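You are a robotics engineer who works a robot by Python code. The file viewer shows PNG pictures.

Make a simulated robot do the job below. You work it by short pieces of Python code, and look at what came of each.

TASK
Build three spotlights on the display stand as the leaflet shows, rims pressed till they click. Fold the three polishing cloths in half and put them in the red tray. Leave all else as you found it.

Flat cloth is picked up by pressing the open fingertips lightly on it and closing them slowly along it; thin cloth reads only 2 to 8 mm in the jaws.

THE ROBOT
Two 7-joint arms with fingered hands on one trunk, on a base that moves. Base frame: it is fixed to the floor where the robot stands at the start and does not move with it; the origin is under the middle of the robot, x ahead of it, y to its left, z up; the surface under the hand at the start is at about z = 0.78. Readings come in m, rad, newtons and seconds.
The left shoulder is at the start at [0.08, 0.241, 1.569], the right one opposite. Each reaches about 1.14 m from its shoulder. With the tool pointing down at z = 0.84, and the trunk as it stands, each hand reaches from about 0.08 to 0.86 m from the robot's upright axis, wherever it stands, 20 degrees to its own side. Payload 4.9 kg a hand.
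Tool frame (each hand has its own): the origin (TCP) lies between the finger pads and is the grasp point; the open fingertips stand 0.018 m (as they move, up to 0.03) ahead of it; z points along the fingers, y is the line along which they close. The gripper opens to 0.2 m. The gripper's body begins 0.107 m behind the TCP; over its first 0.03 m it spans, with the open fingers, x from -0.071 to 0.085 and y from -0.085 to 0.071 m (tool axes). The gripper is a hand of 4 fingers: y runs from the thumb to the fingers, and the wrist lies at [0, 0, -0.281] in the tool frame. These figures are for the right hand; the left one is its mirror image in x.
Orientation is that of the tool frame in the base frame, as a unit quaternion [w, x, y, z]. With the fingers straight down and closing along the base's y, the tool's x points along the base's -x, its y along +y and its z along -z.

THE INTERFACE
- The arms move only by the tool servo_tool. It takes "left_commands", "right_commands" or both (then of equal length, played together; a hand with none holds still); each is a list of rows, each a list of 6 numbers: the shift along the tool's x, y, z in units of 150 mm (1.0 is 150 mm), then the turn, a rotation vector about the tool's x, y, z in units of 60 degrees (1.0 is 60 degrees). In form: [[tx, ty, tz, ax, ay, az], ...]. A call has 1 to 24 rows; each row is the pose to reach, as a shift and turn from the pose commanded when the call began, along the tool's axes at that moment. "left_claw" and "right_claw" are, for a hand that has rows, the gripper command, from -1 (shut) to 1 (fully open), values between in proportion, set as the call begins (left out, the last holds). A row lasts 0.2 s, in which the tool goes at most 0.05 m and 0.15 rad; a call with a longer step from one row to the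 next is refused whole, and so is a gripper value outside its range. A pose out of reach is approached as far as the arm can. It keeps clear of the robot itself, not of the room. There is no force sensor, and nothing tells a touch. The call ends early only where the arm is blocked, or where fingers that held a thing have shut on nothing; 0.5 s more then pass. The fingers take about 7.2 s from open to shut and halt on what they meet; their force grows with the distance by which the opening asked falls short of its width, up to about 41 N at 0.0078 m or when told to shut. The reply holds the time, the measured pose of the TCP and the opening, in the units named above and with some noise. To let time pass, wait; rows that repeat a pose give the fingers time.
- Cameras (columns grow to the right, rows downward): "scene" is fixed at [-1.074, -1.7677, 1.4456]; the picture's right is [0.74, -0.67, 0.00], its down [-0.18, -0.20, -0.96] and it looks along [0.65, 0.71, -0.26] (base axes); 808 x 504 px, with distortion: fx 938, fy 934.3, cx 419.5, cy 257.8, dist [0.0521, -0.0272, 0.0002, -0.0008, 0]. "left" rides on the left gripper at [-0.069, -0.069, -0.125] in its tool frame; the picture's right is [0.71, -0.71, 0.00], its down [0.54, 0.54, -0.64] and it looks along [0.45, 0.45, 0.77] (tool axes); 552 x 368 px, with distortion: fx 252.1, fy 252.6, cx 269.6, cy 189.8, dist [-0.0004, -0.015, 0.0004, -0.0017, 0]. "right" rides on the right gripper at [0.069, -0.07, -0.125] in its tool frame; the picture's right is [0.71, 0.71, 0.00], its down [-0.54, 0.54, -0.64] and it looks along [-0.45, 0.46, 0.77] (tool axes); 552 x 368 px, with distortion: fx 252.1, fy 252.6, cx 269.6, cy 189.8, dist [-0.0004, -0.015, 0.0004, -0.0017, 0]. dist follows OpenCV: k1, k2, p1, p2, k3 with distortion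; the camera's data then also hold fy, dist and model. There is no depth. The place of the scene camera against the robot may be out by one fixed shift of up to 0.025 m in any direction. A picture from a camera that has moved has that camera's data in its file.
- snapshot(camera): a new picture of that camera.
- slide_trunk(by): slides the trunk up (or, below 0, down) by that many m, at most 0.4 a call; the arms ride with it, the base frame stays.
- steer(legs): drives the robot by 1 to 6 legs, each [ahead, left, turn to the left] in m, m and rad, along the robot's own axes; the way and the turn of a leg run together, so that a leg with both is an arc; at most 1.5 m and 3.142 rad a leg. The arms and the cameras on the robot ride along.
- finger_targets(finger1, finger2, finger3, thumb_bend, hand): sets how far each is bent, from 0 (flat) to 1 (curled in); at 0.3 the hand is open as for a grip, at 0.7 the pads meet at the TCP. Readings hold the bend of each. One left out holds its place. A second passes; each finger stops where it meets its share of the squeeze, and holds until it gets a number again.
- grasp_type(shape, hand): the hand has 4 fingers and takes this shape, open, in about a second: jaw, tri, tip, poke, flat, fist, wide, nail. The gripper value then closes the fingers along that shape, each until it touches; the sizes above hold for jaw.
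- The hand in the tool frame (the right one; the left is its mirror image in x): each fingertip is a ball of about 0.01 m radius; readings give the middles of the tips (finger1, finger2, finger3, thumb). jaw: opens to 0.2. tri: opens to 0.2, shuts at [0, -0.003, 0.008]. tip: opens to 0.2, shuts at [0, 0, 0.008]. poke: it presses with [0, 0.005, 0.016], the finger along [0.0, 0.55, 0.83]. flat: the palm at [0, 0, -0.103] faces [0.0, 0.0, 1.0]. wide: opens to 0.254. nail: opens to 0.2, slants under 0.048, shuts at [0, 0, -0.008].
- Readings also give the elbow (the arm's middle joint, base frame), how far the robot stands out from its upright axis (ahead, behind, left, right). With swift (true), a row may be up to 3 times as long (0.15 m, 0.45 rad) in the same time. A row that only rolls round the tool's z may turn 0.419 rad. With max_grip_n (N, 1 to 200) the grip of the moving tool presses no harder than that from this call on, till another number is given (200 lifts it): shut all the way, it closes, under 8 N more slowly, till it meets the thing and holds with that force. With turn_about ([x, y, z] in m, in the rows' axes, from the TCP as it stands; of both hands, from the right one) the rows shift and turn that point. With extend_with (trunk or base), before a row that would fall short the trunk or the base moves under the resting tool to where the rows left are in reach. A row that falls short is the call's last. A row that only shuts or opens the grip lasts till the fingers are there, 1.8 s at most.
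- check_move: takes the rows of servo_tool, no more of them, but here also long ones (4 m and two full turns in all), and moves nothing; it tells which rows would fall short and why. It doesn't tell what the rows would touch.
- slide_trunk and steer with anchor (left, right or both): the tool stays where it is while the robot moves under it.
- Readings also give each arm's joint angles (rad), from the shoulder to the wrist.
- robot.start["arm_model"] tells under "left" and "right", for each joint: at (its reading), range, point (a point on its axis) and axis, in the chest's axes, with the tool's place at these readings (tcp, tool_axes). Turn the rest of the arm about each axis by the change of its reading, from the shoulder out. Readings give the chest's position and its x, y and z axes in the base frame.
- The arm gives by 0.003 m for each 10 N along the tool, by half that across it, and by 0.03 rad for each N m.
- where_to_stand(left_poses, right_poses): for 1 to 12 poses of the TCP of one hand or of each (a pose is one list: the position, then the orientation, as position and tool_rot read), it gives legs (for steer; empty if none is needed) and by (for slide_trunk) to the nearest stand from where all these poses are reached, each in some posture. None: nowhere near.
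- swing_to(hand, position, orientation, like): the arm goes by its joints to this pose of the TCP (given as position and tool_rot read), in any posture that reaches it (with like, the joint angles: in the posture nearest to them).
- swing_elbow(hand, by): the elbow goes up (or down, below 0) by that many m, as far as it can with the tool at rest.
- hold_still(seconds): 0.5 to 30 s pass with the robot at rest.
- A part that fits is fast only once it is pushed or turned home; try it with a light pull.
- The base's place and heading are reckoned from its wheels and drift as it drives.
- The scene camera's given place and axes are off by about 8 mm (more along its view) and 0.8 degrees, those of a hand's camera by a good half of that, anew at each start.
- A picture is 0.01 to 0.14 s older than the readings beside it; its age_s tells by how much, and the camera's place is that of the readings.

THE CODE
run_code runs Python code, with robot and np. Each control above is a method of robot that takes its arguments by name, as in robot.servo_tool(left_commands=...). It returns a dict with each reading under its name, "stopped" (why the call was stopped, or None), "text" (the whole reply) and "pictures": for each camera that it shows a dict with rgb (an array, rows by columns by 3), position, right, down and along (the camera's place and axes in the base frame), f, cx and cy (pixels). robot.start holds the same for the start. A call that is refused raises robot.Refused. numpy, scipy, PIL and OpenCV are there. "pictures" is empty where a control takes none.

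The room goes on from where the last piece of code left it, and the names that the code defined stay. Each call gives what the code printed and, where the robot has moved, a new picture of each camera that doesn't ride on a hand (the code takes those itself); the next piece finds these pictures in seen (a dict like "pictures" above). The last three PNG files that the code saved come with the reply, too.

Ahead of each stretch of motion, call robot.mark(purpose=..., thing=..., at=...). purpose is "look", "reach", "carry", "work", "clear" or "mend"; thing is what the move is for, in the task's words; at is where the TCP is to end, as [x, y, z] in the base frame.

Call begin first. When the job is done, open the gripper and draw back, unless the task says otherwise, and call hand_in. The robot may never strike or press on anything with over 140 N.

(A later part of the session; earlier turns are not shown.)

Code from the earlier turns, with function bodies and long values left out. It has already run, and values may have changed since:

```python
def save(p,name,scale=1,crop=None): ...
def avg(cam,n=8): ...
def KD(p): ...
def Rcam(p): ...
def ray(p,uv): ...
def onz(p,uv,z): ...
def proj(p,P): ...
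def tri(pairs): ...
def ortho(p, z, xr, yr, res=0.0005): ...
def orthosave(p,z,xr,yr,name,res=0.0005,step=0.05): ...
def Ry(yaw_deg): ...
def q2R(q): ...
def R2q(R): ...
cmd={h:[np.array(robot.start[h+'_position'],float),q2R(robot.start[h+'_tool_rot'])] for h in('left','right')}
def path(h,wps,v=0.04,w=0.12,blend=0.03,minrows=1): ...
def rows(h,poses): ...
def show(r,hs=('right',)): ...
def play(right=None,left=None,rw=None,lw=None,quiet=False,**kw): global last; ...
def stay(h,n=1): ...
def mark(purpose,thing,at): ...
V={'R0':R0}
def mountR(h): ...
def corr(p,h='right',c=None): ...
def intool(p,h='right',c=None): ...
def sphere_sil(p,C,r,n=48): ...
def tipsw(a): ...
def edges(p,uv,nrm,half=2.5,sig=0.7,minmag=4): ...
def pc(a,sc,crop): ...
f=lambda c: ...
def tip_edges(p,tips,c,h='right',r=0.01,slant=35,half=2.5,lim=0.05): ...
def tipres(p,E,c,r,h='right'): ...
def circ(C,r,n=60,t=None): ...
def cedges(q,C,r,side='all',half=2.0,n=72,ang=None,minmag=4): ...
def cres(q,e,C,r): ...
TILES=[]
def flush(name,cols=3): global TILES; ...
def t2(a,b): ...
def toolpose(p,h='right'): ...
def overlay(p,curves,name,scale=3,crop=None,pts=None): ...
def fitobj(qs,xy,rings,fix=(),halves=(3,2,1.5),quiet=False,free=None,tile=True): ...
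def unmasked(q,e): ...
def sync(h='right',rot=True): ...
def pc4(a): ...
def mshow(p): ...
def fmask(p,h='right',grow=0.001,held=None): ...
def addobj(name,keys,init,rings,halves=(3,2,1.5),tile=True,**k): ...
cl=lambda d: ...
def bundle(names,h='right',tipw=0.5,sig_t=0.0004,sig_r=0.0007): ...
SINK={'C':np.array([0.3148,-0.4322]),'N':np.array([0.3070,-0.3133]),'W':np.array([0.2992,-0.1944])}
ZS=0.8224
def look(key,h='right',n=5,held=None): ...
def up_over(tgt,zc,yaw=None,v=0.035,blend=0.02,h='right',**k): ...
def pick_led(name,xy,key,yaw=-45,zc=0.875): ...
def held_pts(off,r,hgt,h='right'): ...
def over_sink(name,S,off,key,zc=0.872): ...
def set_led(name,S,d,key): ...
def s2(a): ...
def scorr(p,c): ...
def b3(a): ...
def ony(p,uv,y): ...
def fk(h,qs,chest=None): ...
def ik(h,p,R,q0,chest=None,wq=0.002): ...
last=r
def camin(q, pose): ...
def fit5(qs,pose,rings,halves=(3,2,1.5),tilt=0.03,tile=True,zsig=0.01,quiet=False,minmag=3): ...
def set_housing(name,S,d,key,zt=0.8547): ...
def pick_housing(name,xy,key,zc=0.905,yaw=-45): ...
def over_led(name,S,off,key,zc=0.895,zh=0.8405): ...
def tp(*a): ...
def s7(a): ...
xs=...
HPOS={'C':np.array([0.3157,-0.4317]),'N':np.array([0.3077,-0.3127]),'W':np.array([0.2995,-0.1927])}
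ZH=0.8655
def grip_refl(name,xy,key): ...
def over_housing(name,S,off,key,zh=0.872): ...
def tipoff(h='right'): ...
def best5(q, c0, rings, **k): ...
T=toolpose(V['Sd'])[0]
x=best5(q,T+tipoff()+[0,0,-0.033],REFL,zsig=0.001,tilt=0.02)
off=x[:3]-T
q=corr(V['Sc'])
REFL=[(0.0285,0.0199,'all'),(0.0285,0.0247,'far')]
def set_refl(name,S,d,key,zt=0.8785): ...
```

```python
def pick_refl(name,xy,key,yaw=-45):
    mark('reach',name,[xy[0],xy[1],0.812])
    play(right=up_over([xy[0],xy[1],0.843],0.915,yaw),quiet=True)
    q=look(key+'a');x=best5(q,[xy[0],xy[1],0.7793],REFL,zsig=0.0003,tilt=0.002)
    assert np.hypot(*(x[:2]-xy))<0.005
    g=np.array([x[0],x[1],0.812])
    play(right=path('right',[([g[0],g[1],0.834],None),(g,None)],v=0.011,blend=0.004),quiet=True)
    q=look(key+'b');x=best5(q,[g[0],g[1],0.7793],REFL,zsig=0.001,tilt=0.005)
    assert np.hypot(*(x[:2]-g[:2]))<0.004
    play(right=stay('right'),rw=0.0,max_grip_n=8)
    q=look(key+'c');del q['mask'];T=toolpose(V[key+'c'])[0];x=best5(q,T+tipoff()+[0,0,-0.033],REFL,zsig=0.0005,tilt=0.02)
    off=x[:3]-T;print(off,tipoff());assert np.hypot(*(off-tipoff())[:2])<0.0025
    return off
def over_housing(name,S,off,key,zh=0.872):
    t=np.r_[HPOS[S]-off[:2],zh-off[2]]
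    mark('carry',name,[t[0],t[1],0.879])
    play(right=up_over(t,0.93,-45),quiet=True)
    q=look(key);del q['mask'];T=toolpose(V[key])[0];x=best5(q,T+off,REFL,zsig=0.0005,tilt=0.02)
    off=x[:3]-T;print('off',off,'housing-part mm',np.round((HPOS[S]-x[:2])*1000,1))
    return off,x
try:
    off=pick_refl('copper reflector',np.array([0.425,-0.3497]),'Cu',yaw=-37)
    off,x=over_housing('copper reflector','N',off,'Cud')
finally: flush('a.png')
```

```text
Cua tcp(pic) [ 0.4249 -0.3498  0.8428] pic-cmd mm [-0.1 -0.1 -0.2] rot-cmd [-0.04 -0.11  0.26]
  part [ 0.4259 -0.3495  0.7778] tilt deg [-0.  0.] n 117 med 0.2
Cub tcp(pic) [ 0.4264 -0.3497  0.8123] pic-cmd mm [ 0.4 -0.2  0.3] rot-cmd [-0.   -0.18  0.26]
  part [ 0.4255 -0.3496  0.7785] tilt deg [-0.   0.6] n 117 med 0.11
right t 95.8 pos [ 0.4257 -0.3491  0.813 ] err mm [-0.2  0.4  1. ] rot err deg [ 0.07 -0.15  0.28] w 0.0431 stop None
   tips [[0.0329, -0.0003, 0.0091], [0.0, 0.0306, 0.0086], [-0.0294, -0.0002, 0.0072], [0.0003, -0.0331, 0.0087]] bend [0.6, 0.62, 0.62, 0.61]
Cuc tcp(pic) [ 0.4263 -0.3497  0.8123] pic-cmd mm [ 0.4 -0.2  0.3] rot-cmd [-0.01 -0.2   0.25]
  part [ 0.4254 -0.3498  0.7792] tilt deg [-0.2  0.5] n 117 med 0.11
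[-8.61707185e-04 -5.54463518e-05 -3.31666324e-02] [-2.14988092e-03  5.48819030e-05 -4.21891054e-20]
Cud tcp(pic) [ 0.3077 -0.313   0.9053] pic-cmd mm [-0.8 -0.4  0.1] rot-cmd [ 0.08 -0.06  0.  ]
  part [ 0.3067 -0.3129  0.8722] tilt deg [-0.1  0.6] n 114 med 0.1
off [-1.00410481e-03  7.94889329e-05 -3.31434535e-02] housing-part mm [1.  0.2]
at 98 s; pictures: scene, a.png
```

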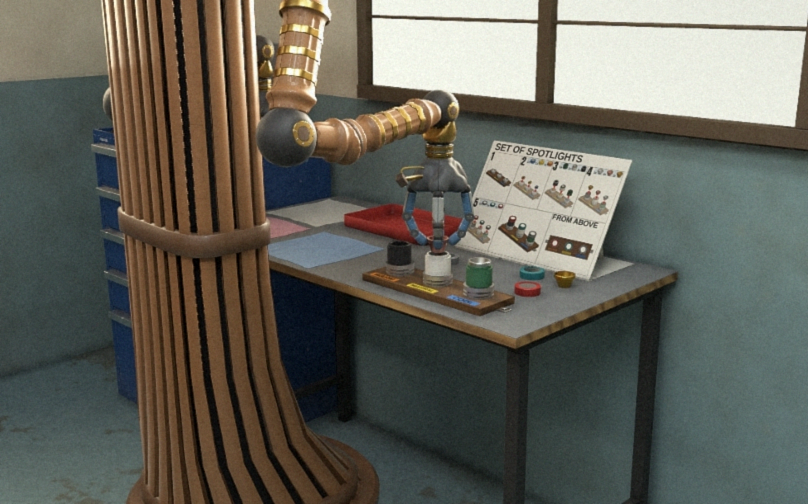

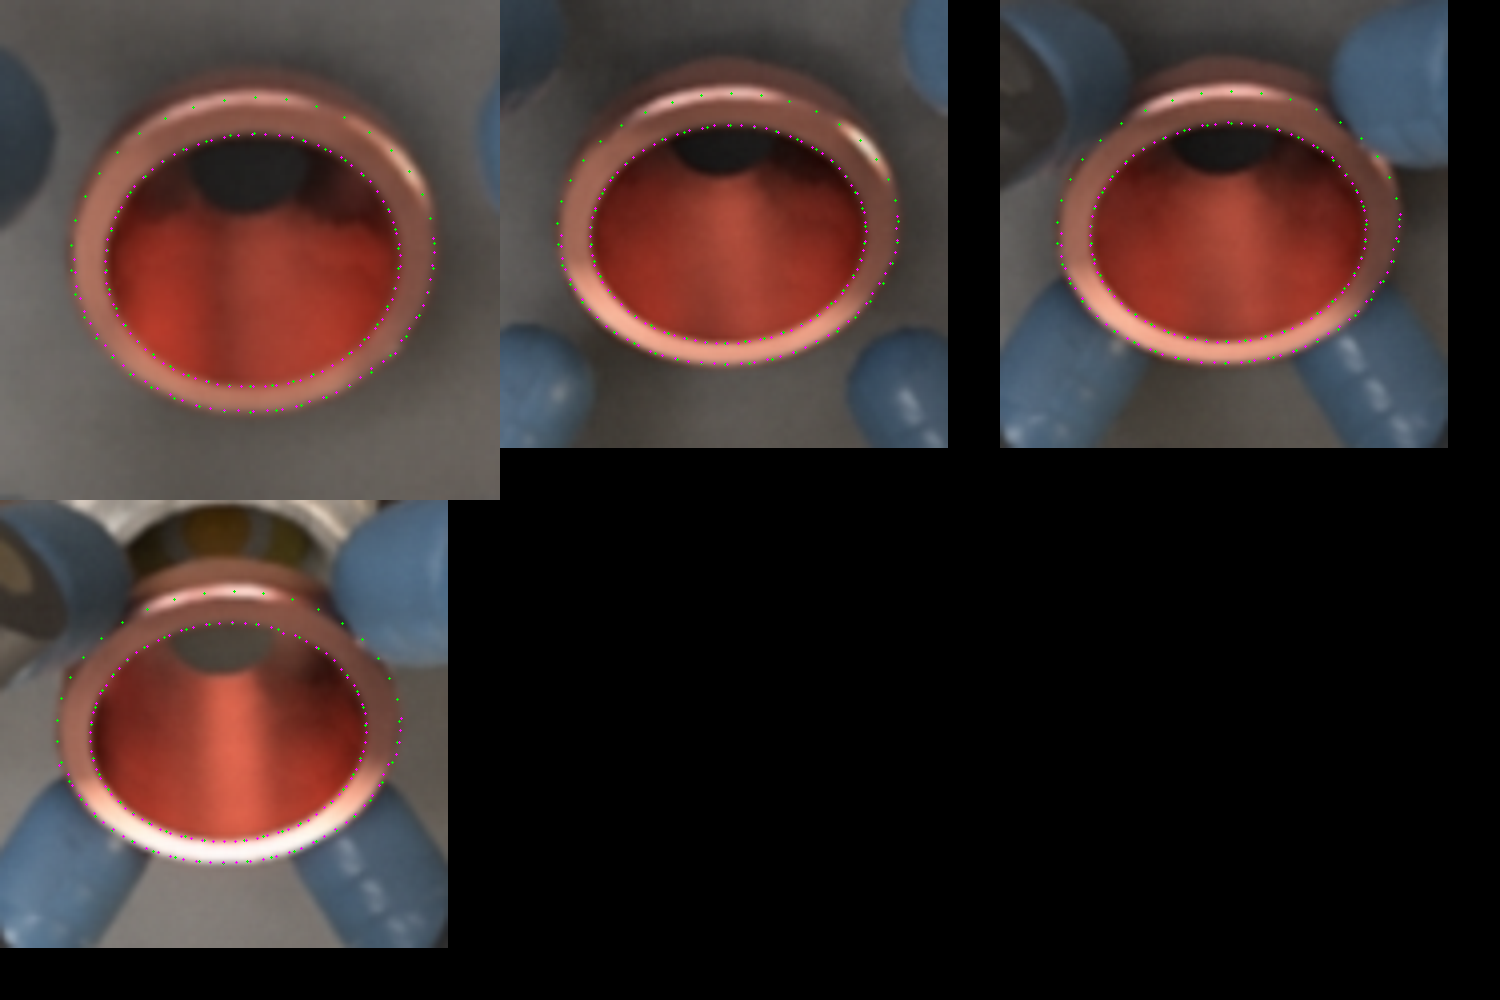

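```python
def set_refl(name,S,d,key,zt=0.8785,w=0.07):
    c=cmd['right'][0];t=c+np.r_[d,0];t[2]=zt
    play(right=path('right',[([t[0],t[1],c[2]-0.008],Ry(-45)),(t,None)],v=0.008,blend=0.003),quiet=True)
    q=look(key+'e');del q['mask'];T=toolpose(V[key+'e'])[0];x=best5(q,T+off,REFL,zsig=0.001,tilt=0.02,)
    assert np.hypot(*(HPOS[S]-x[:2]))<0.003 and T[2]-t[2]<0.0015
    mark('clear',name,t)
    play(right=stay('right'),rw=w)
    q=look(key+'f');x=best5(q,[*HPOS[S],0.8445],REFL,zsig=0.002,tilt=0.02);save(q,'b.png',4,(190,60,370,250))
    assert abs(x[2]-0.845)<0.002 and np.hypot(*x[3:])<0.04
try:
    set_refl('copper reflector','N',[0.001,0.0002],'Cu')
    off=pick_refl('gold reflector',np.array([0.5414,-0.4822]),'Au')
    off,x=over_housing('gold reflector','W',off,'Aud')
finally: flush('a.png')
```

```text
Cue tcp(pic) [ 0.3097 -0.3133  0.8796] pic-cmd mm [ 0.1 -0.8  1.1] rot-cmd [ 0.1  -0.04  0.05]
  part [ 0.3088 -0.3132  0.8463] tilt deg [-0.   0.7] n 114 med 0.1
right t 101.0 pos [ 0.3086 -0.3119  0.8795] err mm [-1.   0.5  1. ] rot err deg [ 0.11 -0.04 -0.03] w 0.0672 stop None
   tips [[0.0448, 0.0003, 0.0095], [0.0006, 0.045, 0.0094], [-0.0437, 0.0002, 0.0078], [-0.0005, -0.0429, 0.0095]] bend [0.56, 0.56, 0.56, 0.57]
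Cuf tcp(pic) [ 0.3094 -0.3126  0.8787] pic-cmd mm [-0.1 -0.1  0.2] rot-cmd [ 0.08 -0.06  0.04]
  part [ 0.309  -0.3132  0.8445] tilt deg [0.  0.3] n 117 med 0.1
Aua tcp(pic) [ 0.542  -0.4815  0.8434] pic-cmd mm [0.6 0.7 0.4] rot-cmd [0.1  0.   0.04]
  part [ 0.5436 -0.4824  0.7784] tilt deg [0. 0.] n 117 med 0.2
Aub tcp(pic) [ 0.5449 -0.4823  0.8122] pic-cmd mm [1.3 0.1 0.2] rot-cmd [ 0.04 -0.04  0.04]
  part [ 0.5432 -0.4823  0.7792] tilt deg [-0.   0.7] n 117 med 0.11
right t 107.3 pos [ 0.5433 -0.4817  0.8124] err mm [-0.3  0.7  0.4] rot err deg [ 0.11 -0.04 -0.03] w 0.0437 stop None
   tips [[0.0323, 0.0001, 0.0081], [-0.0011, 0.0329, 0.0085], [-0.0319, 0.0004, 0.0082], [-0.0002, -0.0294, 0.0084]] bend [0.61, 0.61, 0.61, 0.62]
Auc tcp(pic) [ 0.5441 -0.4823  0.8118] pic-cmd mm [ 0.5  0.1 -0.2] rot-cmd [ 0.05 -0.03  0.04]
  part [ 0.5468 -0.4812  0.7791] tilt deg [0.2 0.3] n 117 med 0.2
[ 0.00274848  0.00117289 -0.03263923] [1.09601551e-03 1.37885822e-03 4.84531827e-19]
Aud tcp(pic) [ 0.2963 -0.1941  0.9045] pic-cmd mm [-0.5 -0.3 -0.2] rot-cmd [ 0.01 -0.05  0.02]
  part [ 0.299  -0.1929  0.8718] tilt deg [-0.1  0.2] n 116 med 0.09
off [ 0.00268852  0.00125983 -0.03272319] housing-part mm [0.5 0.2]
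at 111 s; pictures: scene, b.png, a.png
```

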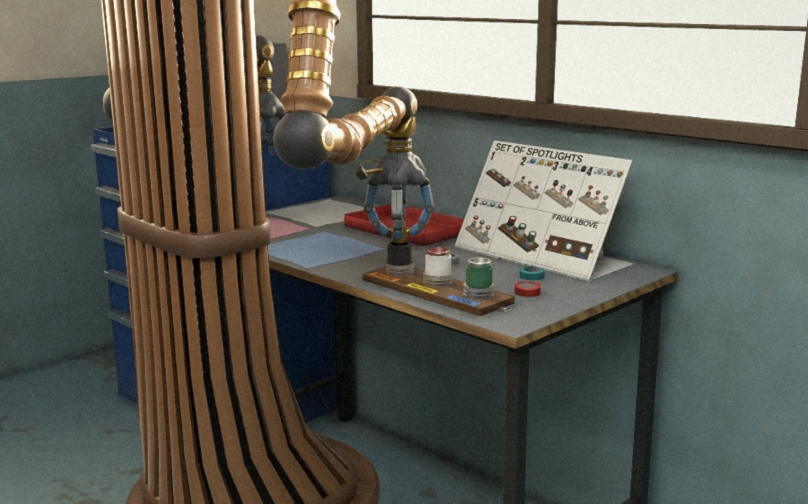

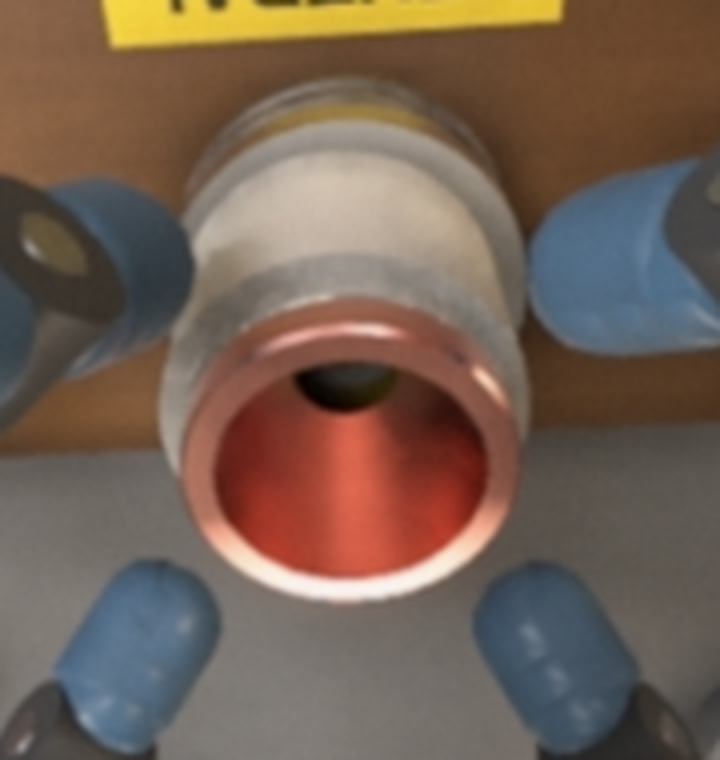

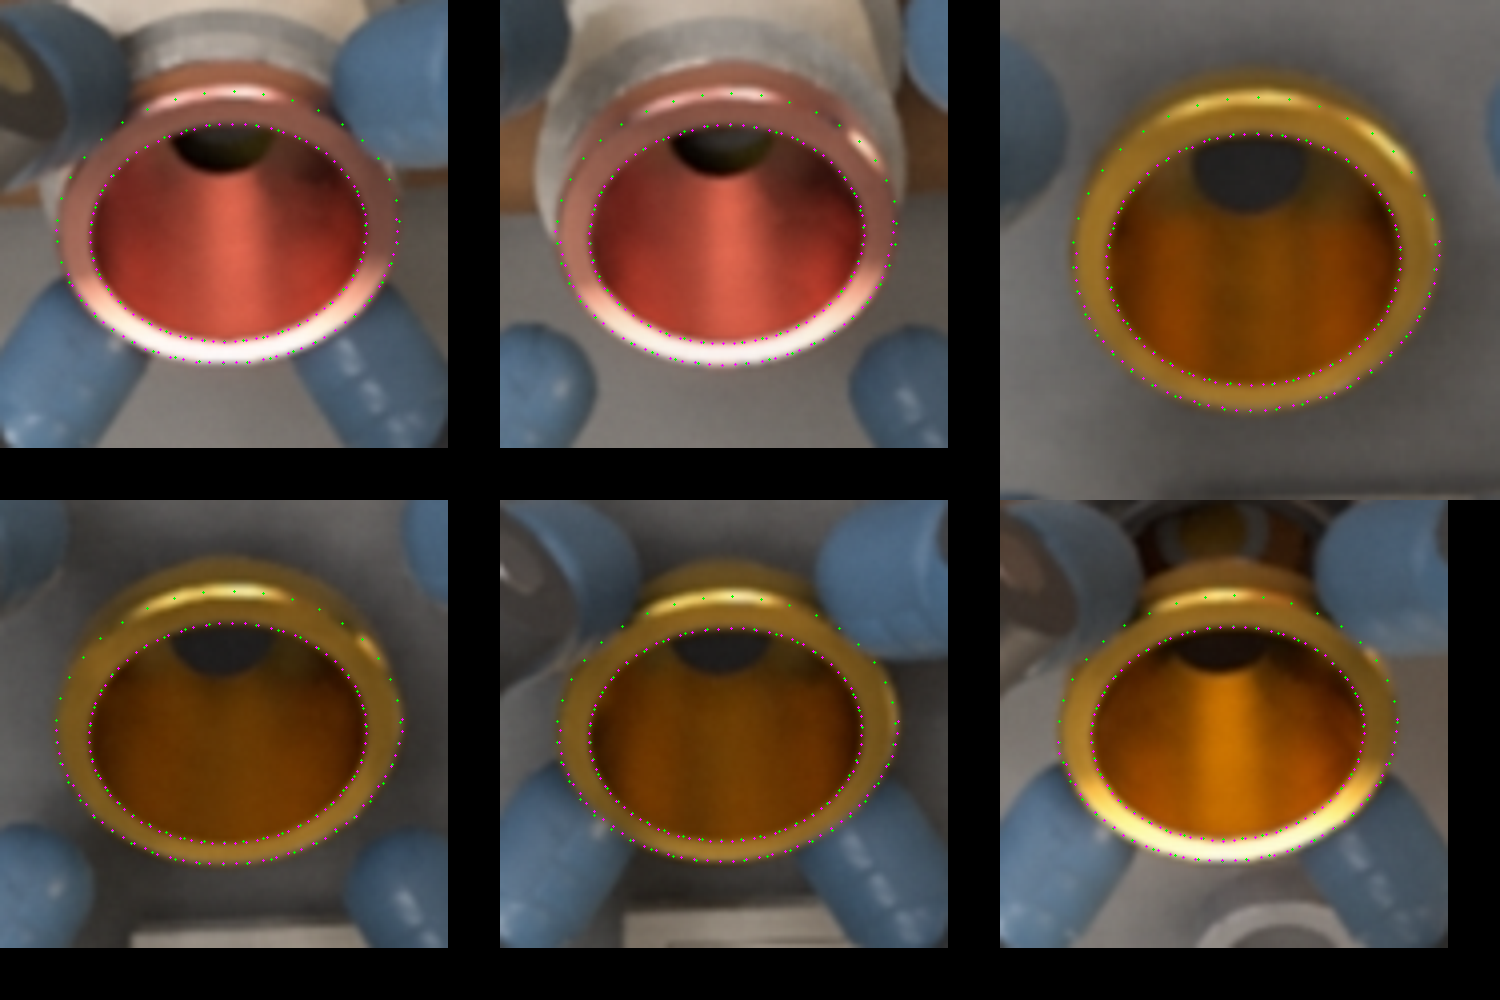

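```python
RIM=[(0.016,0.0198,'all'),(0.0157,0.0287,'far'),(0.0,0.029,'near')]
set_refl('gold reflector','W',[0.0005,0.0002],'Au',zt=0.878,w=0.078)
TILES.clear()
def pick_rim(name,xy,key,yaw=-45,N=25):
    mark('reach',name,[xy[0],xy[1],0.7992])
    play(right=up_over([xy[0],xy[1],0.833],0.918,yaw),quiet=True)
    q=look(key+'a');x=best5(q,[xy[0],xy[1],0.7793],RIM,zsig=0.0003,tilt=0.002)
    assert np.hypot(*(x[:2]-xy))<0.005
    g=np.array([x[0],x[1],0.7992])
    play(right=path('right',[([g[0],g[1],0.823],None),(g,None)],v=0.011,blend=0.004),quiet=True)
    q=look(key+'b');x=best5(q,[g[0],g[1],0.7793],RIM,zsig=0.001,tilt=0.005)
    assert np.hypot(*(x[:2]-g[:2]))<0.004
    play(right=stay('right'),rw=0.0,max_grip_n=N)
    q=look(key+'c');del q['mask'];T=toolpose(V[key+'c'])[0];x=best5(q,T+tipoff()+[0,0,-0.02],RIM,zsig=0.0005,tilt=0.02)
    off=x[:3]-T;print(off,tipoff());assert np.hypot(*(off-tipoff())[:2])<0.0025
    return off
def over_refl(name,S,off,key,zh=0.88):
    t=np.r_[HPOS[S]-off[:2],zh-off[2]]
    mark('carry',name,[t[0],t[1],0.879])
    play(right=up_over(t,0.922,-45),quiet=True)
    q=look(key);del q['mask'];T=toolpose(V[key])[0];x=best5(q,T+off,RIM,zsig=0.0005,tilt=0.02)
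    off=x[:3]-T;print('off',off,'target-part mm',np.round((HPOS[S]-x[:2])*1000,1))
    return off,x
try:
    off=pick_rim('grey rim',np.array([0.4797,-0.1638]),'Rg')
    HPOS['C']=np.array([0.3161,-0.4317])
    off,x=over_refl('grey rim','C',off,'Rgd')
finally: flush('a.png')
overlay(corr(V['Rgd']),[circ([*HPOS['C'],0.8735],0.025),circ([*HPOS['C'],ZS],0.029)],'c.png',5,(190,60,370,250));
```

```text
Aue tcp(pic) [ 0.2969 -0.1939  0.879 ] pic-cmd mm [-0.3 -0.3  1. ] rot-cmd [ 0.09 -0.06  0.03]
  part [ 0.2996 -0.1926  0.8461] tilt deg [0.2 0.3] n 116 med 0.1
right t 113.6 pos [ 0.2962 -0.1934  0.8793] err mm [-1.1  0.3  1.3] rot err deg [ 0.11 -0.04  0.08] w 0.0768 stop None
   tips [[0.0483, 0.0, 0.008], [-0.0005, 0.0492, 0.0083], [-0.0481, 0.0002, 0.0084], [-0.0004, -0.0483, 0.008]] bend [0.55, 0.54, 0.55, 0.55]
Auf tcp(pic) [ 0.2969 -0.1942  0.8786] pic-cmd mm [-0.3 -0.5  0.6] rot-cmd [ 0.09 -0.07  0.02]
  part [ 0.2996 -0.1929  0.8447] tilt deg [0.1 0.5] n 116 med 0.1
Rga tcp(pic) [ 0.4797 -0.1632  0.8333] pic-cmd mm [0.  0.6 0.3] rot-cmd [ 0.06 -0.07  0.04]
  part [ 0.4788 -0.1635  0.7813] tilt deg [-0.  0.] n 125 med 0.19
Rgb tcp(pic) [ 0.4788 -0.1633  0.8   ] pic-cmd mm [-0.1  0.2  0.8] rot-cmd [ 0.06 -0.04  0.03]
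  part [ 0.4785 -0.1636  0.7818] tilt deg [-0.  1.] n 127 med 0.1
right t 119.2 pos [ 0.4782 -0.1628  0.8001] err mm [-0.6  0.7  0.9] rot err deg [0.15 0.06 0.08] w 0.0526 stop None
   tips [[0.0345, 0.0008, 0.0082], [0.0, 0.0363, 0.009], [-0.0363, 0.0003, 0.0065], [0.0005, -0.0327, 0.0076]] bend [0.6, 0.59, 0.6, 0.6]
Rgc tcp(pic) [ 0.479  -0.1634  0.7995] pic-cmd mm [0.1 0.1 0.3] rot-cmd [ 0.04 -0.04  0.03]
  part [ 0.4805 -0.1625  0.7825] tilt deg [-0.8  0.6] n 122 med 0.19
[ 0.00152488  0.00094701 -0.01692957] [1.90918831e-03 6.36396103e-04 2.93094326e-19]
Rgd tcp(pic) [ 0.3151 -0.4327  0.8968] pic-cmd mm [ 0.5 -0.  -0.1] rot-cmd [ 0.14 -0.08  0.06]
  part [ 0.3167 -0.4316  0.8786] tilt deg [0.1 1.9] n 97 med 0.12
off [ 0.00165611  0.0010794  -0.01819809] target-part mm [-0.6 -0.1]
at 123 s; pictures: scene, b.png, a.png, c.png
```

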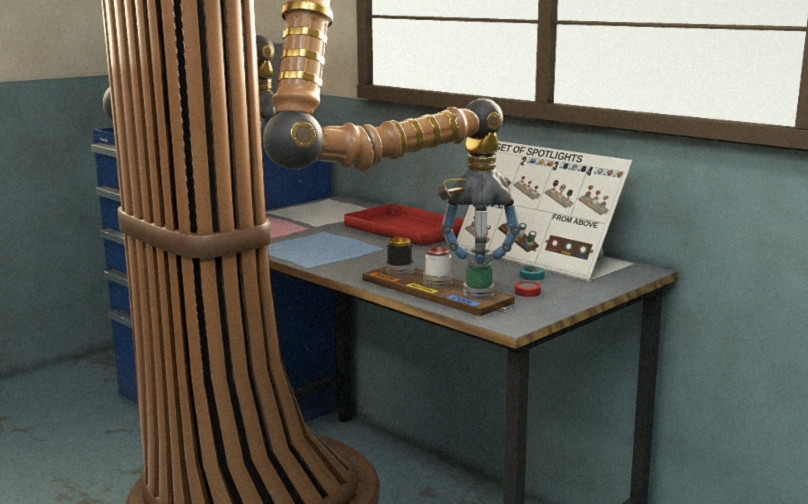

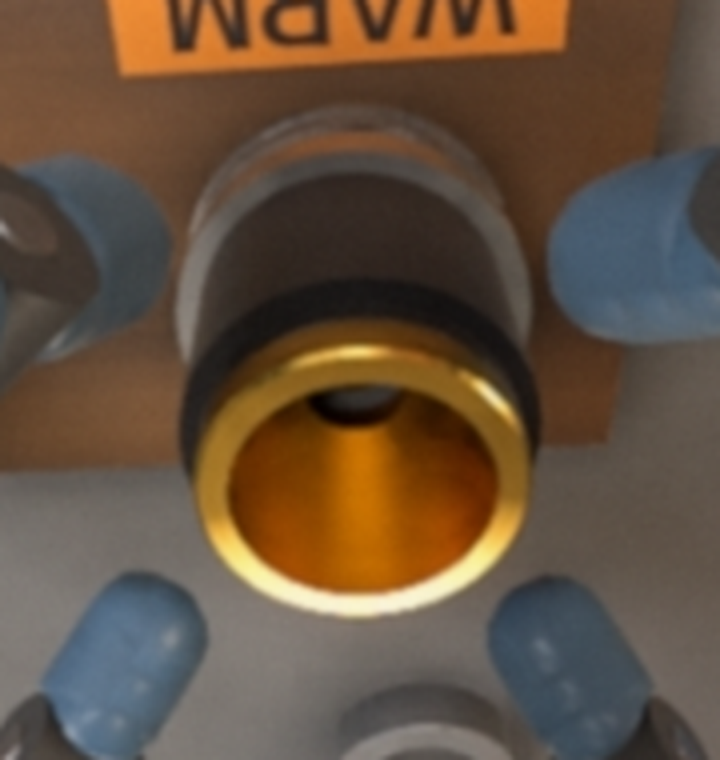

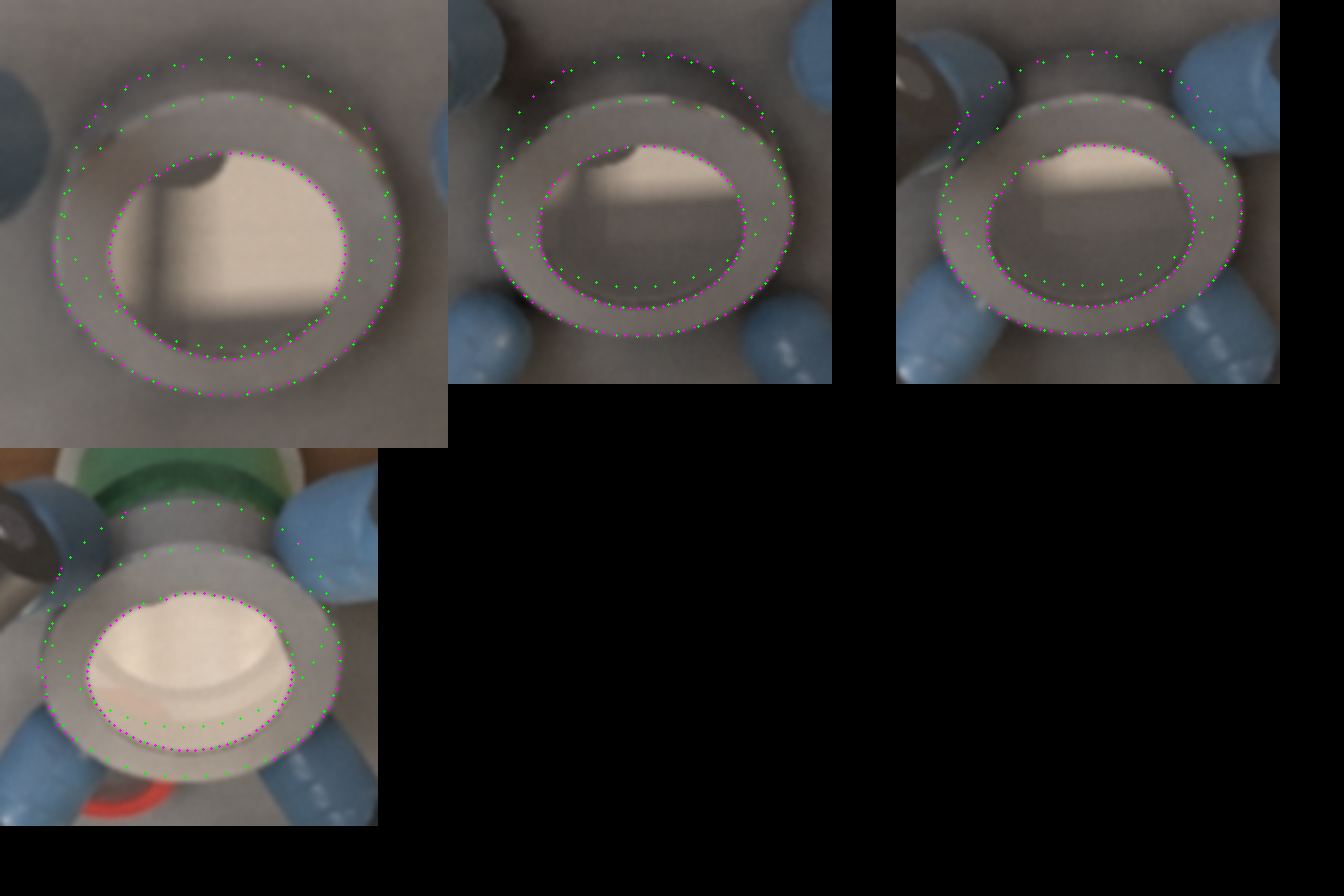

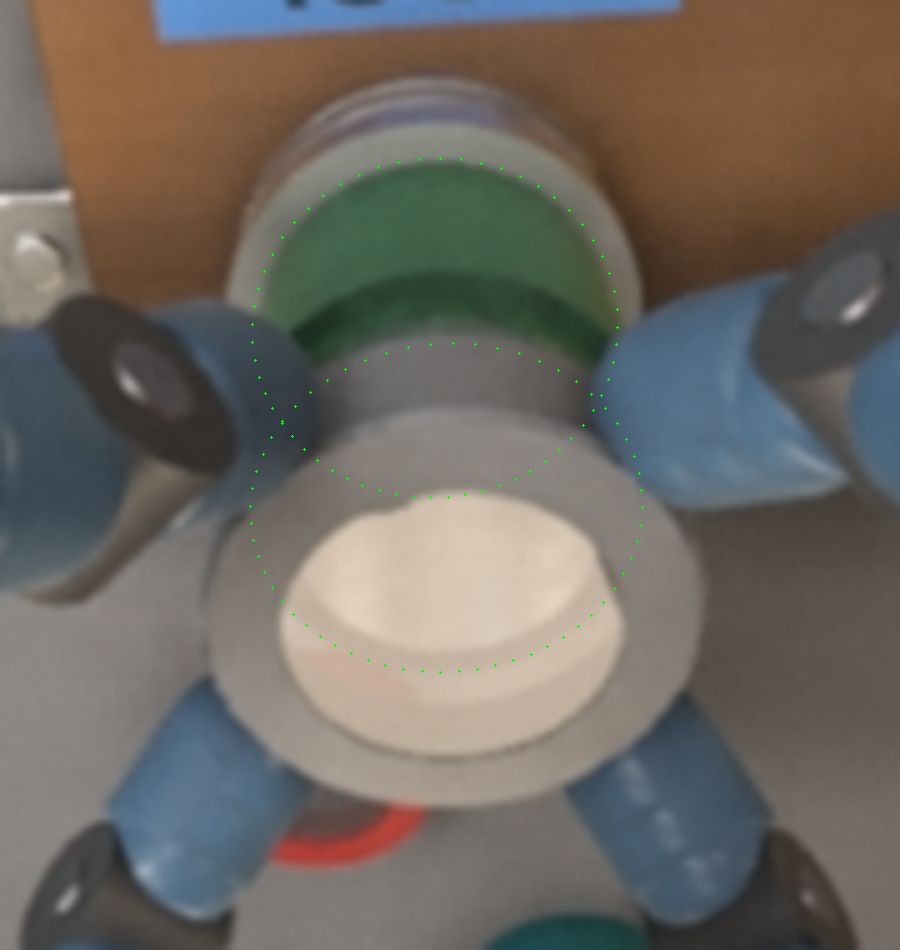

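```python
p=fitobj([corr(V[k]) for k in('Rga','Rgb','Sa','Ka')],dict(x=0.4797,y=-0.1636,zt=0.7958,ri=0.0202,r=0.029),[('zt','ri','all'),('zt','r','far')],halves=(2,1.5,1.2))
RIM=[(p['zt']-0.7793,p['ri'],'all'),(p['zt']-0.7793,p['r'],'far')]
for k in('Rgb','Rgc','Rgd'):
    q=corr(V[k]);del q['mask'];T=toolpose(V[k])[0];x=best5(q,T+[0.002,0.001,-0.0202],RIM,zsig=0.0005,tilt=0.02);print(k,x[:3]-T)
flush('a.png',4)
```

```text
{'x': 0.4799, 'y': -0.1634, 'zt': 0.7961, 'ri': 0.0199, 'r': 0.0286} n 416 med 0.22
  part [ 0.4795 -0.1635  0.7799] tilt deg [-0.1  0.7] n 114 med 0.1
Rgb [ 0.00072425 -0.00021328 -0.02010958]
  part [ 0.4812 -0.1624  0.7809] tilt deg [-0.8  0.6] n 110 med 0.17
Rgc [ 0.00219155  0.00101601 -0.0185657 ]
  part [ 0.3176 -0.4315  0.8767] tilt deg [0.2 1.7] n 88 med 0.11
Rgd [ 0.00258897  0.00118687 -0.02013743]
at 123 s; pictures: a.png
```

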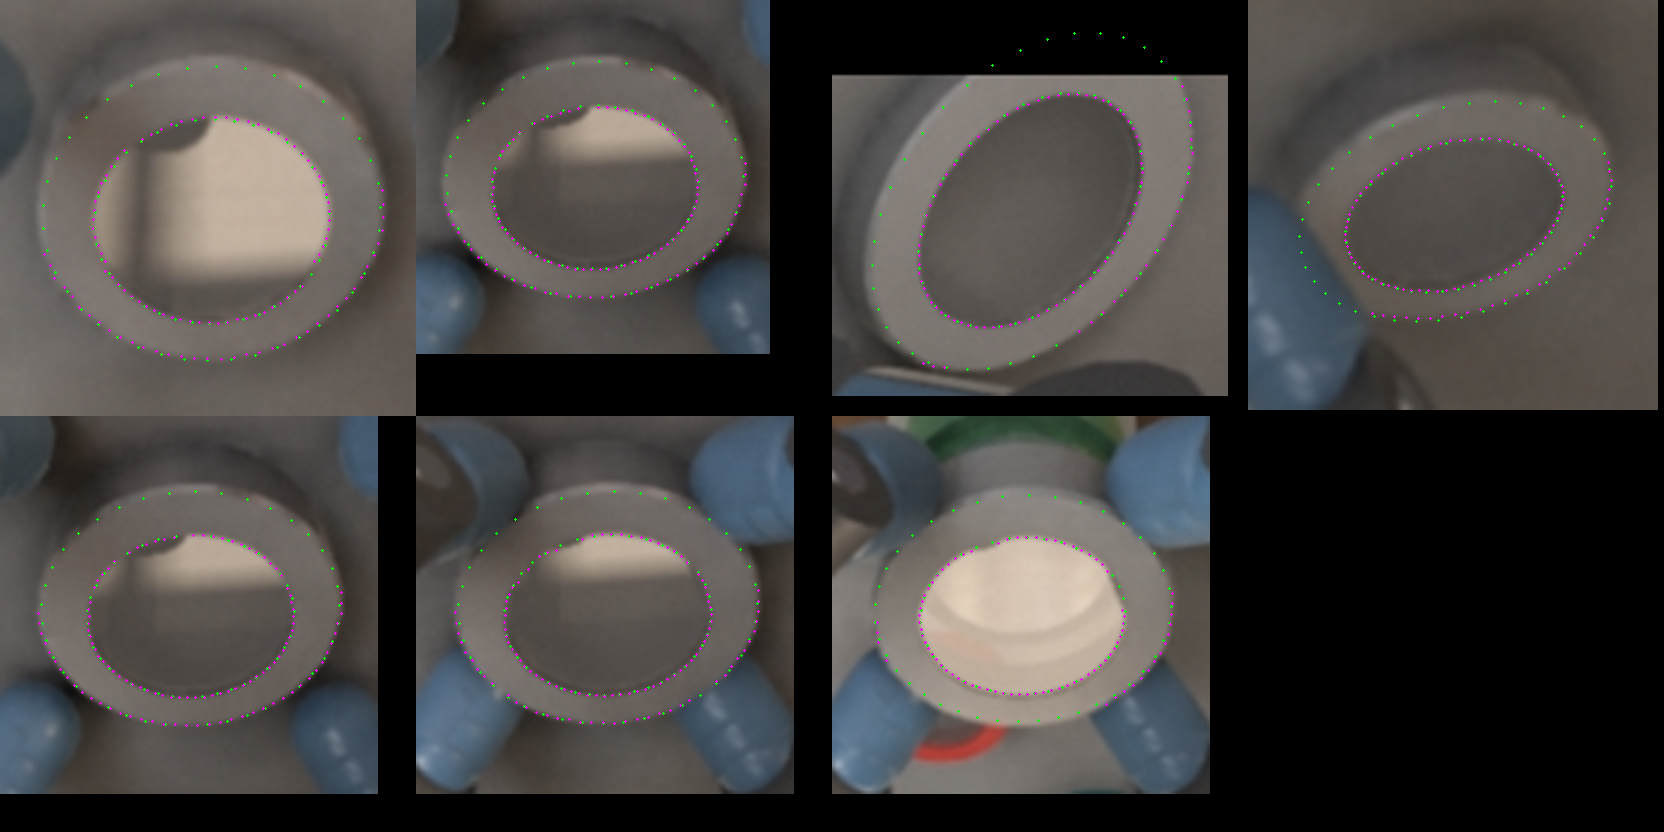

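```python
def rimstate(key,S,zguess=None):
    q=look(key);del q['mask'];T=toolpose(V[key])[0]
    c0=T+off if zguess is None else np.r_[HPOS[S],zguess]
    x=best5(q,c0,RIM,zsig=0.003,tilt=0.02);print('   rim bottom',round(x[2],4),'in hand',np.round((x[:3]-T)*1000,1));return x
off=np.array([0.0026,0.0012,-0.0201])
c=cmd['right'][0];t=c+[-0.0014,-0.0002,0];t[2]=0.8790
mark('work','grey rim',t)
play(right=path('right',[([t[0],t[1],c[2]-0.002],Ry(-45)),(t,None)],v=0.004,blend=0.001))
x=rimstate('Rge','C');save(V['Rge'],'b.png',5,(190,60,370,250));flush('a.png')
S4=avg('scene',10);save(S4,'c.png',10,(380,235,510,305))
```

```text
right t 123.9 pos [ 0.3126 -0.4327  0.8818] err mm [-0.6  0.1  2.8] rot err deg [ 0.11 -0.04 -0.03] w 0.0528 stop None
   tips [[0.0353, 0.0009, 0.0074], [-0.0002, 0.0367, 0.0069], [-0.0363, 0.0003, 0.0065], [0.0, -0.0333, 0.0073]] bend [0.6, 0.59, 0.6, 0.6]
Rge tcp(pic) [ 0.3134 -0.4333  0.8812] pic-cmd mm [ 0.2 -0.5  2.2] rot-cmd [ 0.07 -0.1   0.02]
  part [ 0.3156 -0.4322  0.8616] tilt deg [0.4 1.9] n 89 med 0.09
   rim bottom 0.8616 in hand [  2.2   1.1 -19.6]
at 124 s; pictures: scene, b.png, a.png, c.png
```

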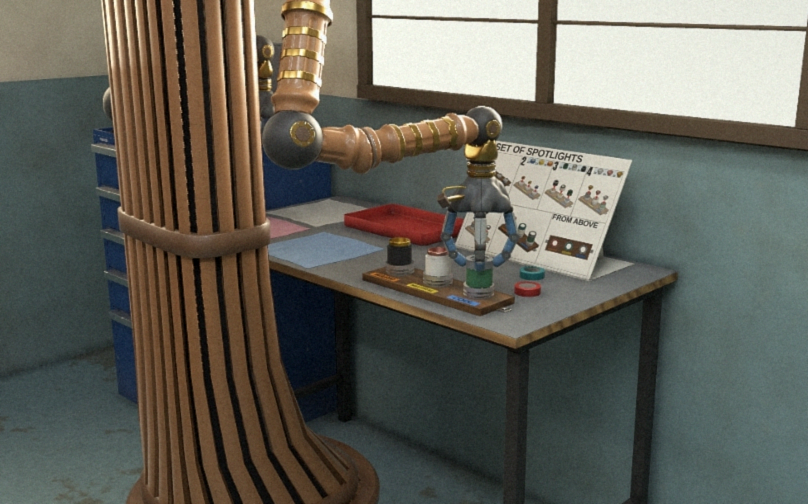

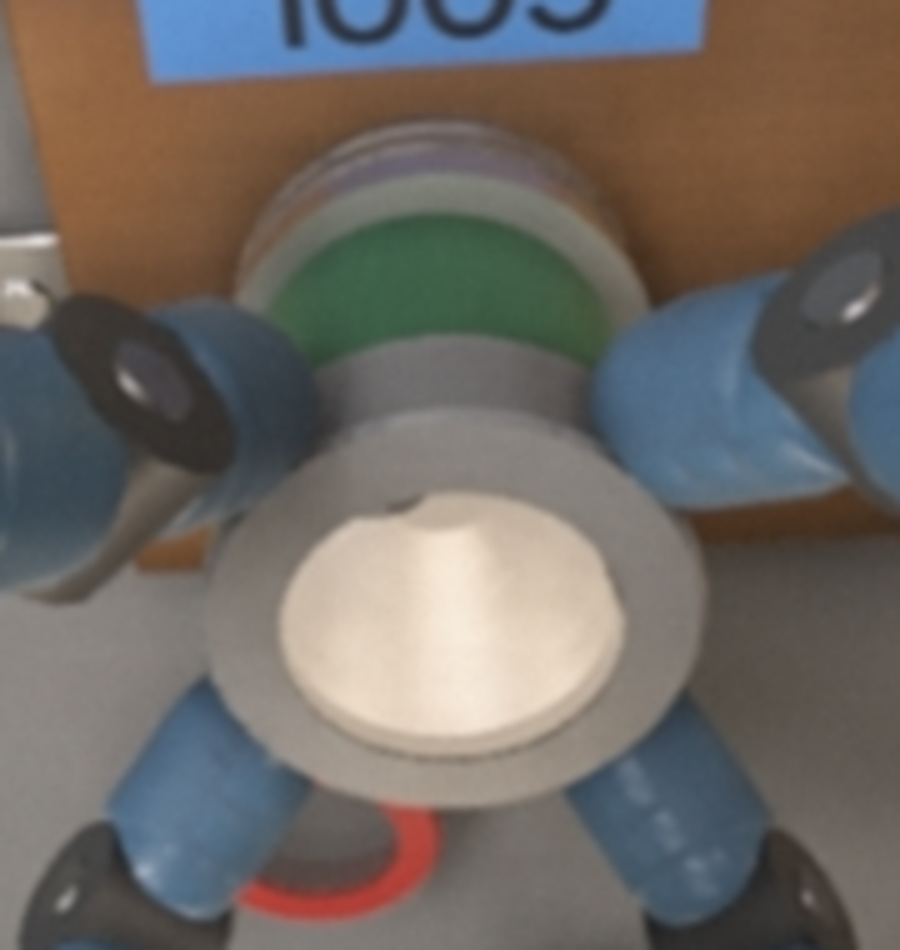

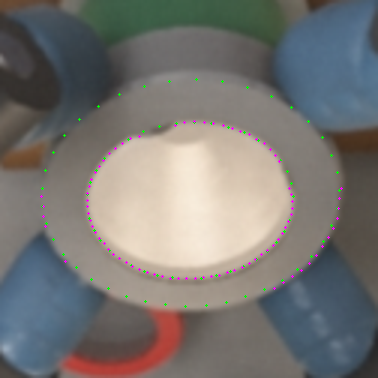

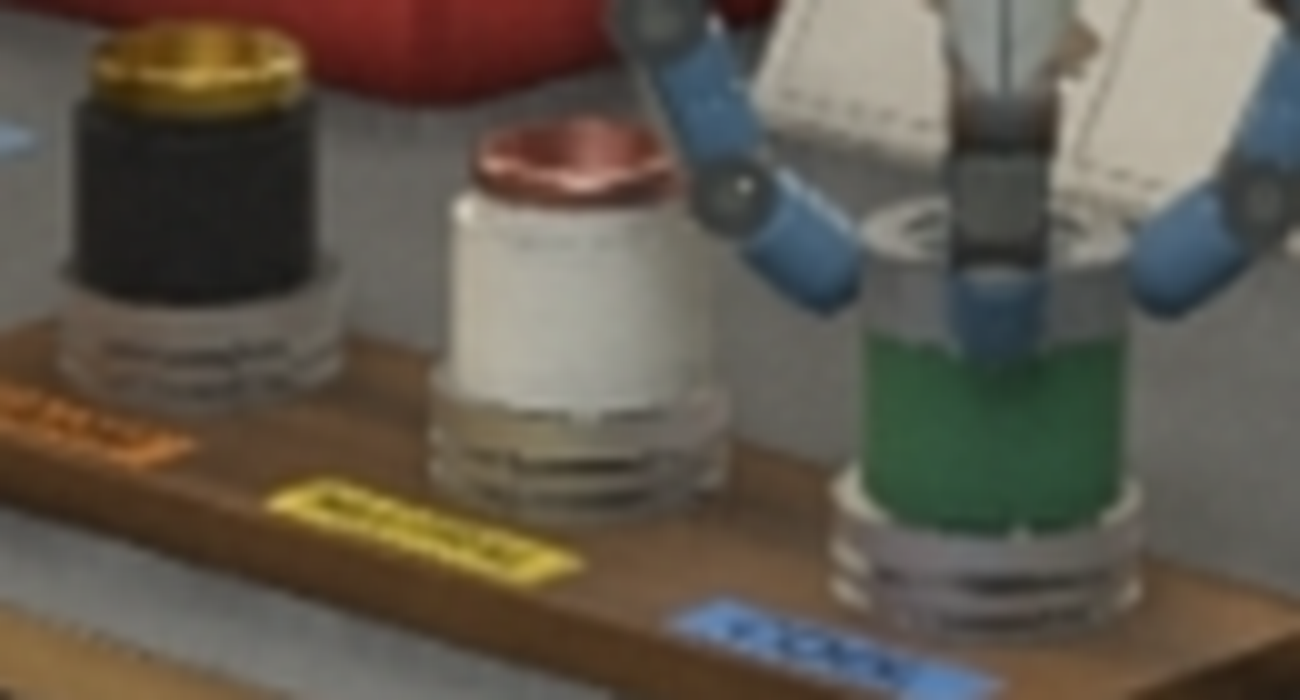

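```python
for k,xy,zb in(('Wa',(0.398,-0.0135),0.7795),('Ga',(0.3143,-0.0303),0.7795),('Sf',(0.316,-0.4317),ZS),('Auf',(0.2995,-0.1927),ZS),('Cuf',(0.308,-0.3127),ZS)):
    p=fitobj([corr(V[k])],dict(x=xy[0],y=xy[1],zs=zb+0.037,r=0.029,zb=zb),[('zs','r','near'),('zb','r','near')],free=['x','y','zs'],halves=(3,2,1.5));print(k,p['zs']-zb)
q=corr(V['Rge']);del q['mask']
p=fitobj([q],dict(x=0.316,y=-0.432,zs=0.8615,r=0.029,zb=ZS),[('zs','r','near',[(160,200)]),('zb','r','near',[(140,220)])],free=['x','zs'],halves=(3,2,1.5))
flush('a.png')
```

```text
{'x': 0.3983, 'y': -0.0134, 'zs': 0.8185} n 49 med 0.1
Wa 0.038984436634466824
{'x': 0.3142, 'y': -0.0303, 'zs': 0.8189} n 50 med 0.11
Ga 0.03937379125047957
{'x': 0.3164, 'y': -0.4317, 'zs': 0.8613} n 53 med 0.11
Sf 0.038902549019271815
{'x': 0.2995, 'y': -0.1929, 'zs': 0.8612} n 52 med 0.11
Auf 0.03879591819480188
{'x': 0.3086, 'y': -0.3139, 'zs': 0.861} n 42 med 0.11
Cuf 0.038615043775614755
{'x': 0.3165, 'zs': 0.8594} n 28 med 0.21
at 124 s; pictures: a.png
```

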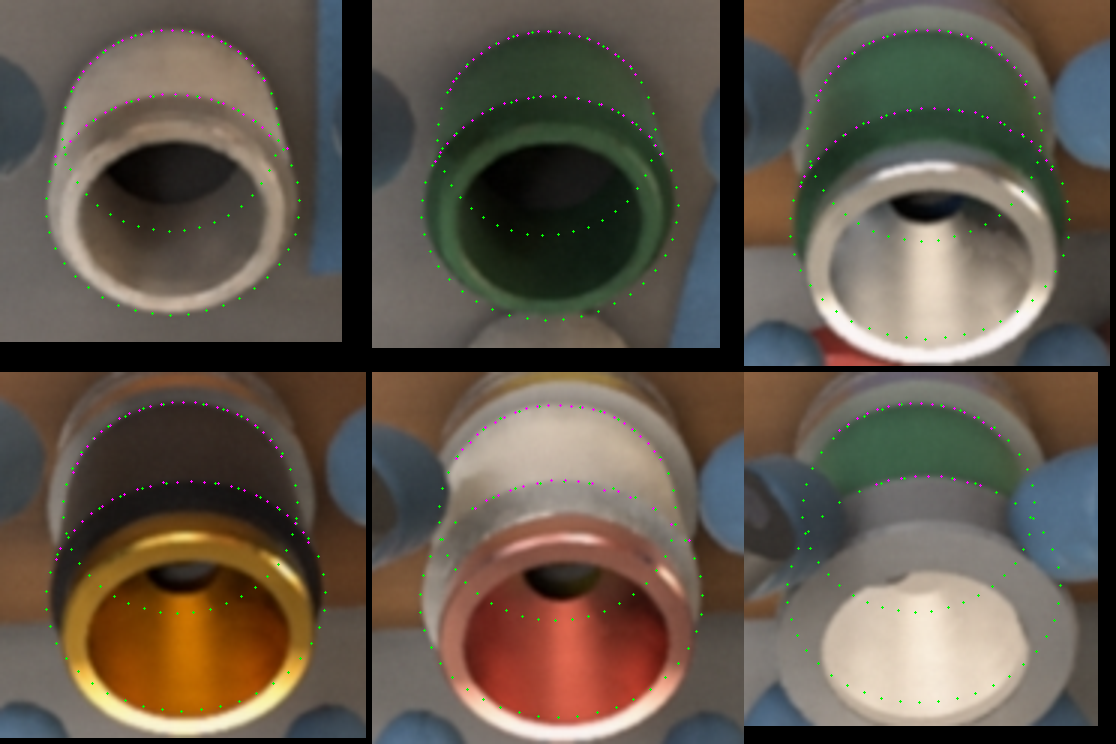

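```python
t=cmd['right'][0]+[0,0,-0.008]
mark('work','grey rim',t)
play(right=path('right',[(t,None)],v=0.002),rw=0.0,max_grip_n=41)
x=rimstate('Rgf','C');save(V['Rgf'],'b.png',5,(190,60,370,250));flush('a.png')
```

```text
right t 125.2 pos [ 0.3125 -0.4331  0.8795] err mm [-0.7 -0.3  8.5] rot err deg [ 0.02 -0.26 -0.03] w 0.0536 stop None
   tips [[0.0345, 0.0007, 0.0071], [-0.0013, 0.0372, 0.0071], [-0.0354, -0.0001, 0.0067], [0.001, -0.0331, 0.007]] bend [0.61, 0.6, 0.6, 0.6]
Rgf tcp(pic) [ 0.3131 -0.4337  0.8788] pic-cmd mm [-0.  -0.9  7.8] rot-cmd [-0.03 -0.25  0.02]
  part [ 0.316  -0.4324  0.8599] tilt deg [0.6 1.8] n 88 med 0.13
   rim bottom 0.8599 in hand [  2.9   1.3 -18.9]
at 125 s; pictures: scene, b.png, a.png
```

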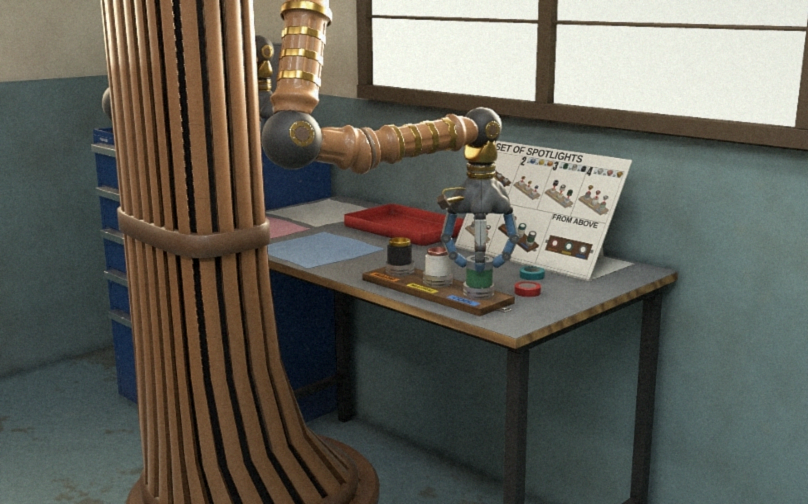

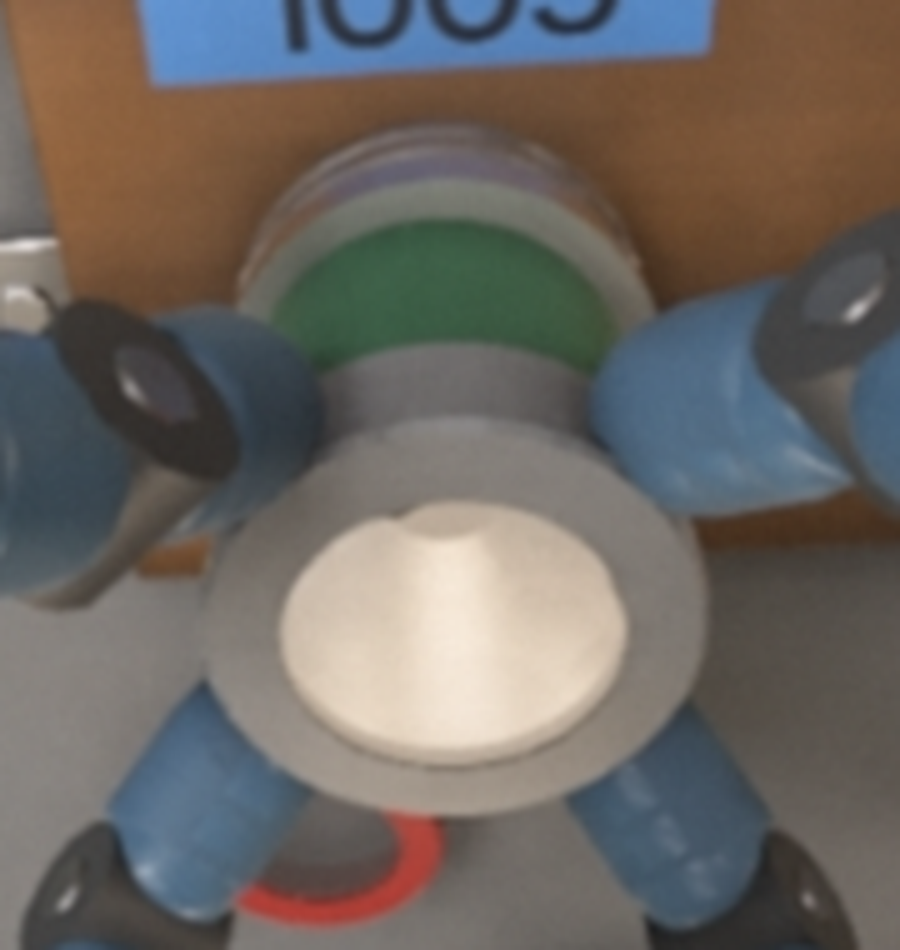

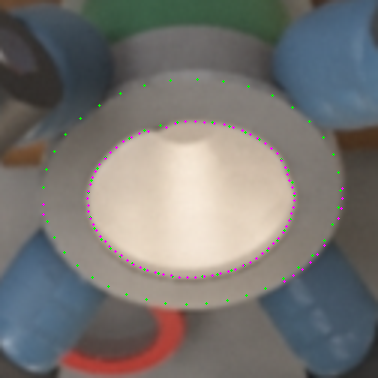

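```python
t=cmd['right'][0]+[0,0,-0.010]
mark('work','grey rim',t)
play(right=path('right',[(t,None)],v=0.0025))
x=rimstate('Rgg','C');save(V['Rgg'],'b.png',5,(190,60,370,250));TILES.clear()
def relrim(key,S):
    q=corr(V[key]);del q['mask']
    p=fitobj([q],dict(x=0.316,y=HPOS[S][1],zs=0.860,r=0.029,zb=ZS,rs=0.033),[('zs','r','near',[(162,198)]),('zb','r','near',[(140,220)])],free=['x','zs'],halves=(3,2,1.5)) if S=='C' else \
      fitobj([q],dict(x=HPOS[S][0],y=HPOS[S][1],zs=0.860,r=0.029,zb=ZS),[('zs','r','near',[(162,198)]),('zb','r','near',[(140,220)])],free=['x','zs'],halves=(3,2,1.5))
    s=fitobj([q],dict(x=SINK[S][0],y=SINK[S][1],zt=ZS,r=0.033),[('zt','r','near',[(135,225)])],free='x',halves=(2,1.5),tile=False)
for k in('Rge','Rgf','Rgg'): relrim(k,'C')
flush('a.png')
```

```text
right t 126.5 pos [ 0.3128 -0.4328  0.8784] err mm [-0.4  0.  17.4] rot err deg [-0.18 -0.42 -0.03] w 0.0551 stop None
   tips [[0.0333, 0.0004, 0.0059], [-0.0009, 0.0362, 0.0064], [-0.0354, -0.0001, 0.0067], [0.001, -0.0331, 0.007]] bend [0.61, 0.6, 0.6, 0.59]
Rgg tcp(pic) [ 0.3135 -0.4336  0.8777] pic-cmd mm [ 0.3 -0.7 16.7] rot-cmd [-0.28 -0.35  0.02]
  part [ 0.316  -0.4328  0.8597] tilt deg [0.3 1.8] n 80 med 0.07
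   rim bottom 0.8597 in hand [  2.6   0.8 -18. ]
{'x': 0.3165, 'zs': 0.8594} n 26 med 0.32
{'x': 0.3152} n 20 med 0.1
{'x': 0.3163, 'zs': 0.8592} n 26 med 0.29
{'x': 0.3149} n 20 med 0.09
{'x': 0.3162, 'zs': 0.8591} n 25 med 0.4
{'x': 0.315} n 20 med 0.1
at 127 s; pictures: scene, b.png, a.png
```

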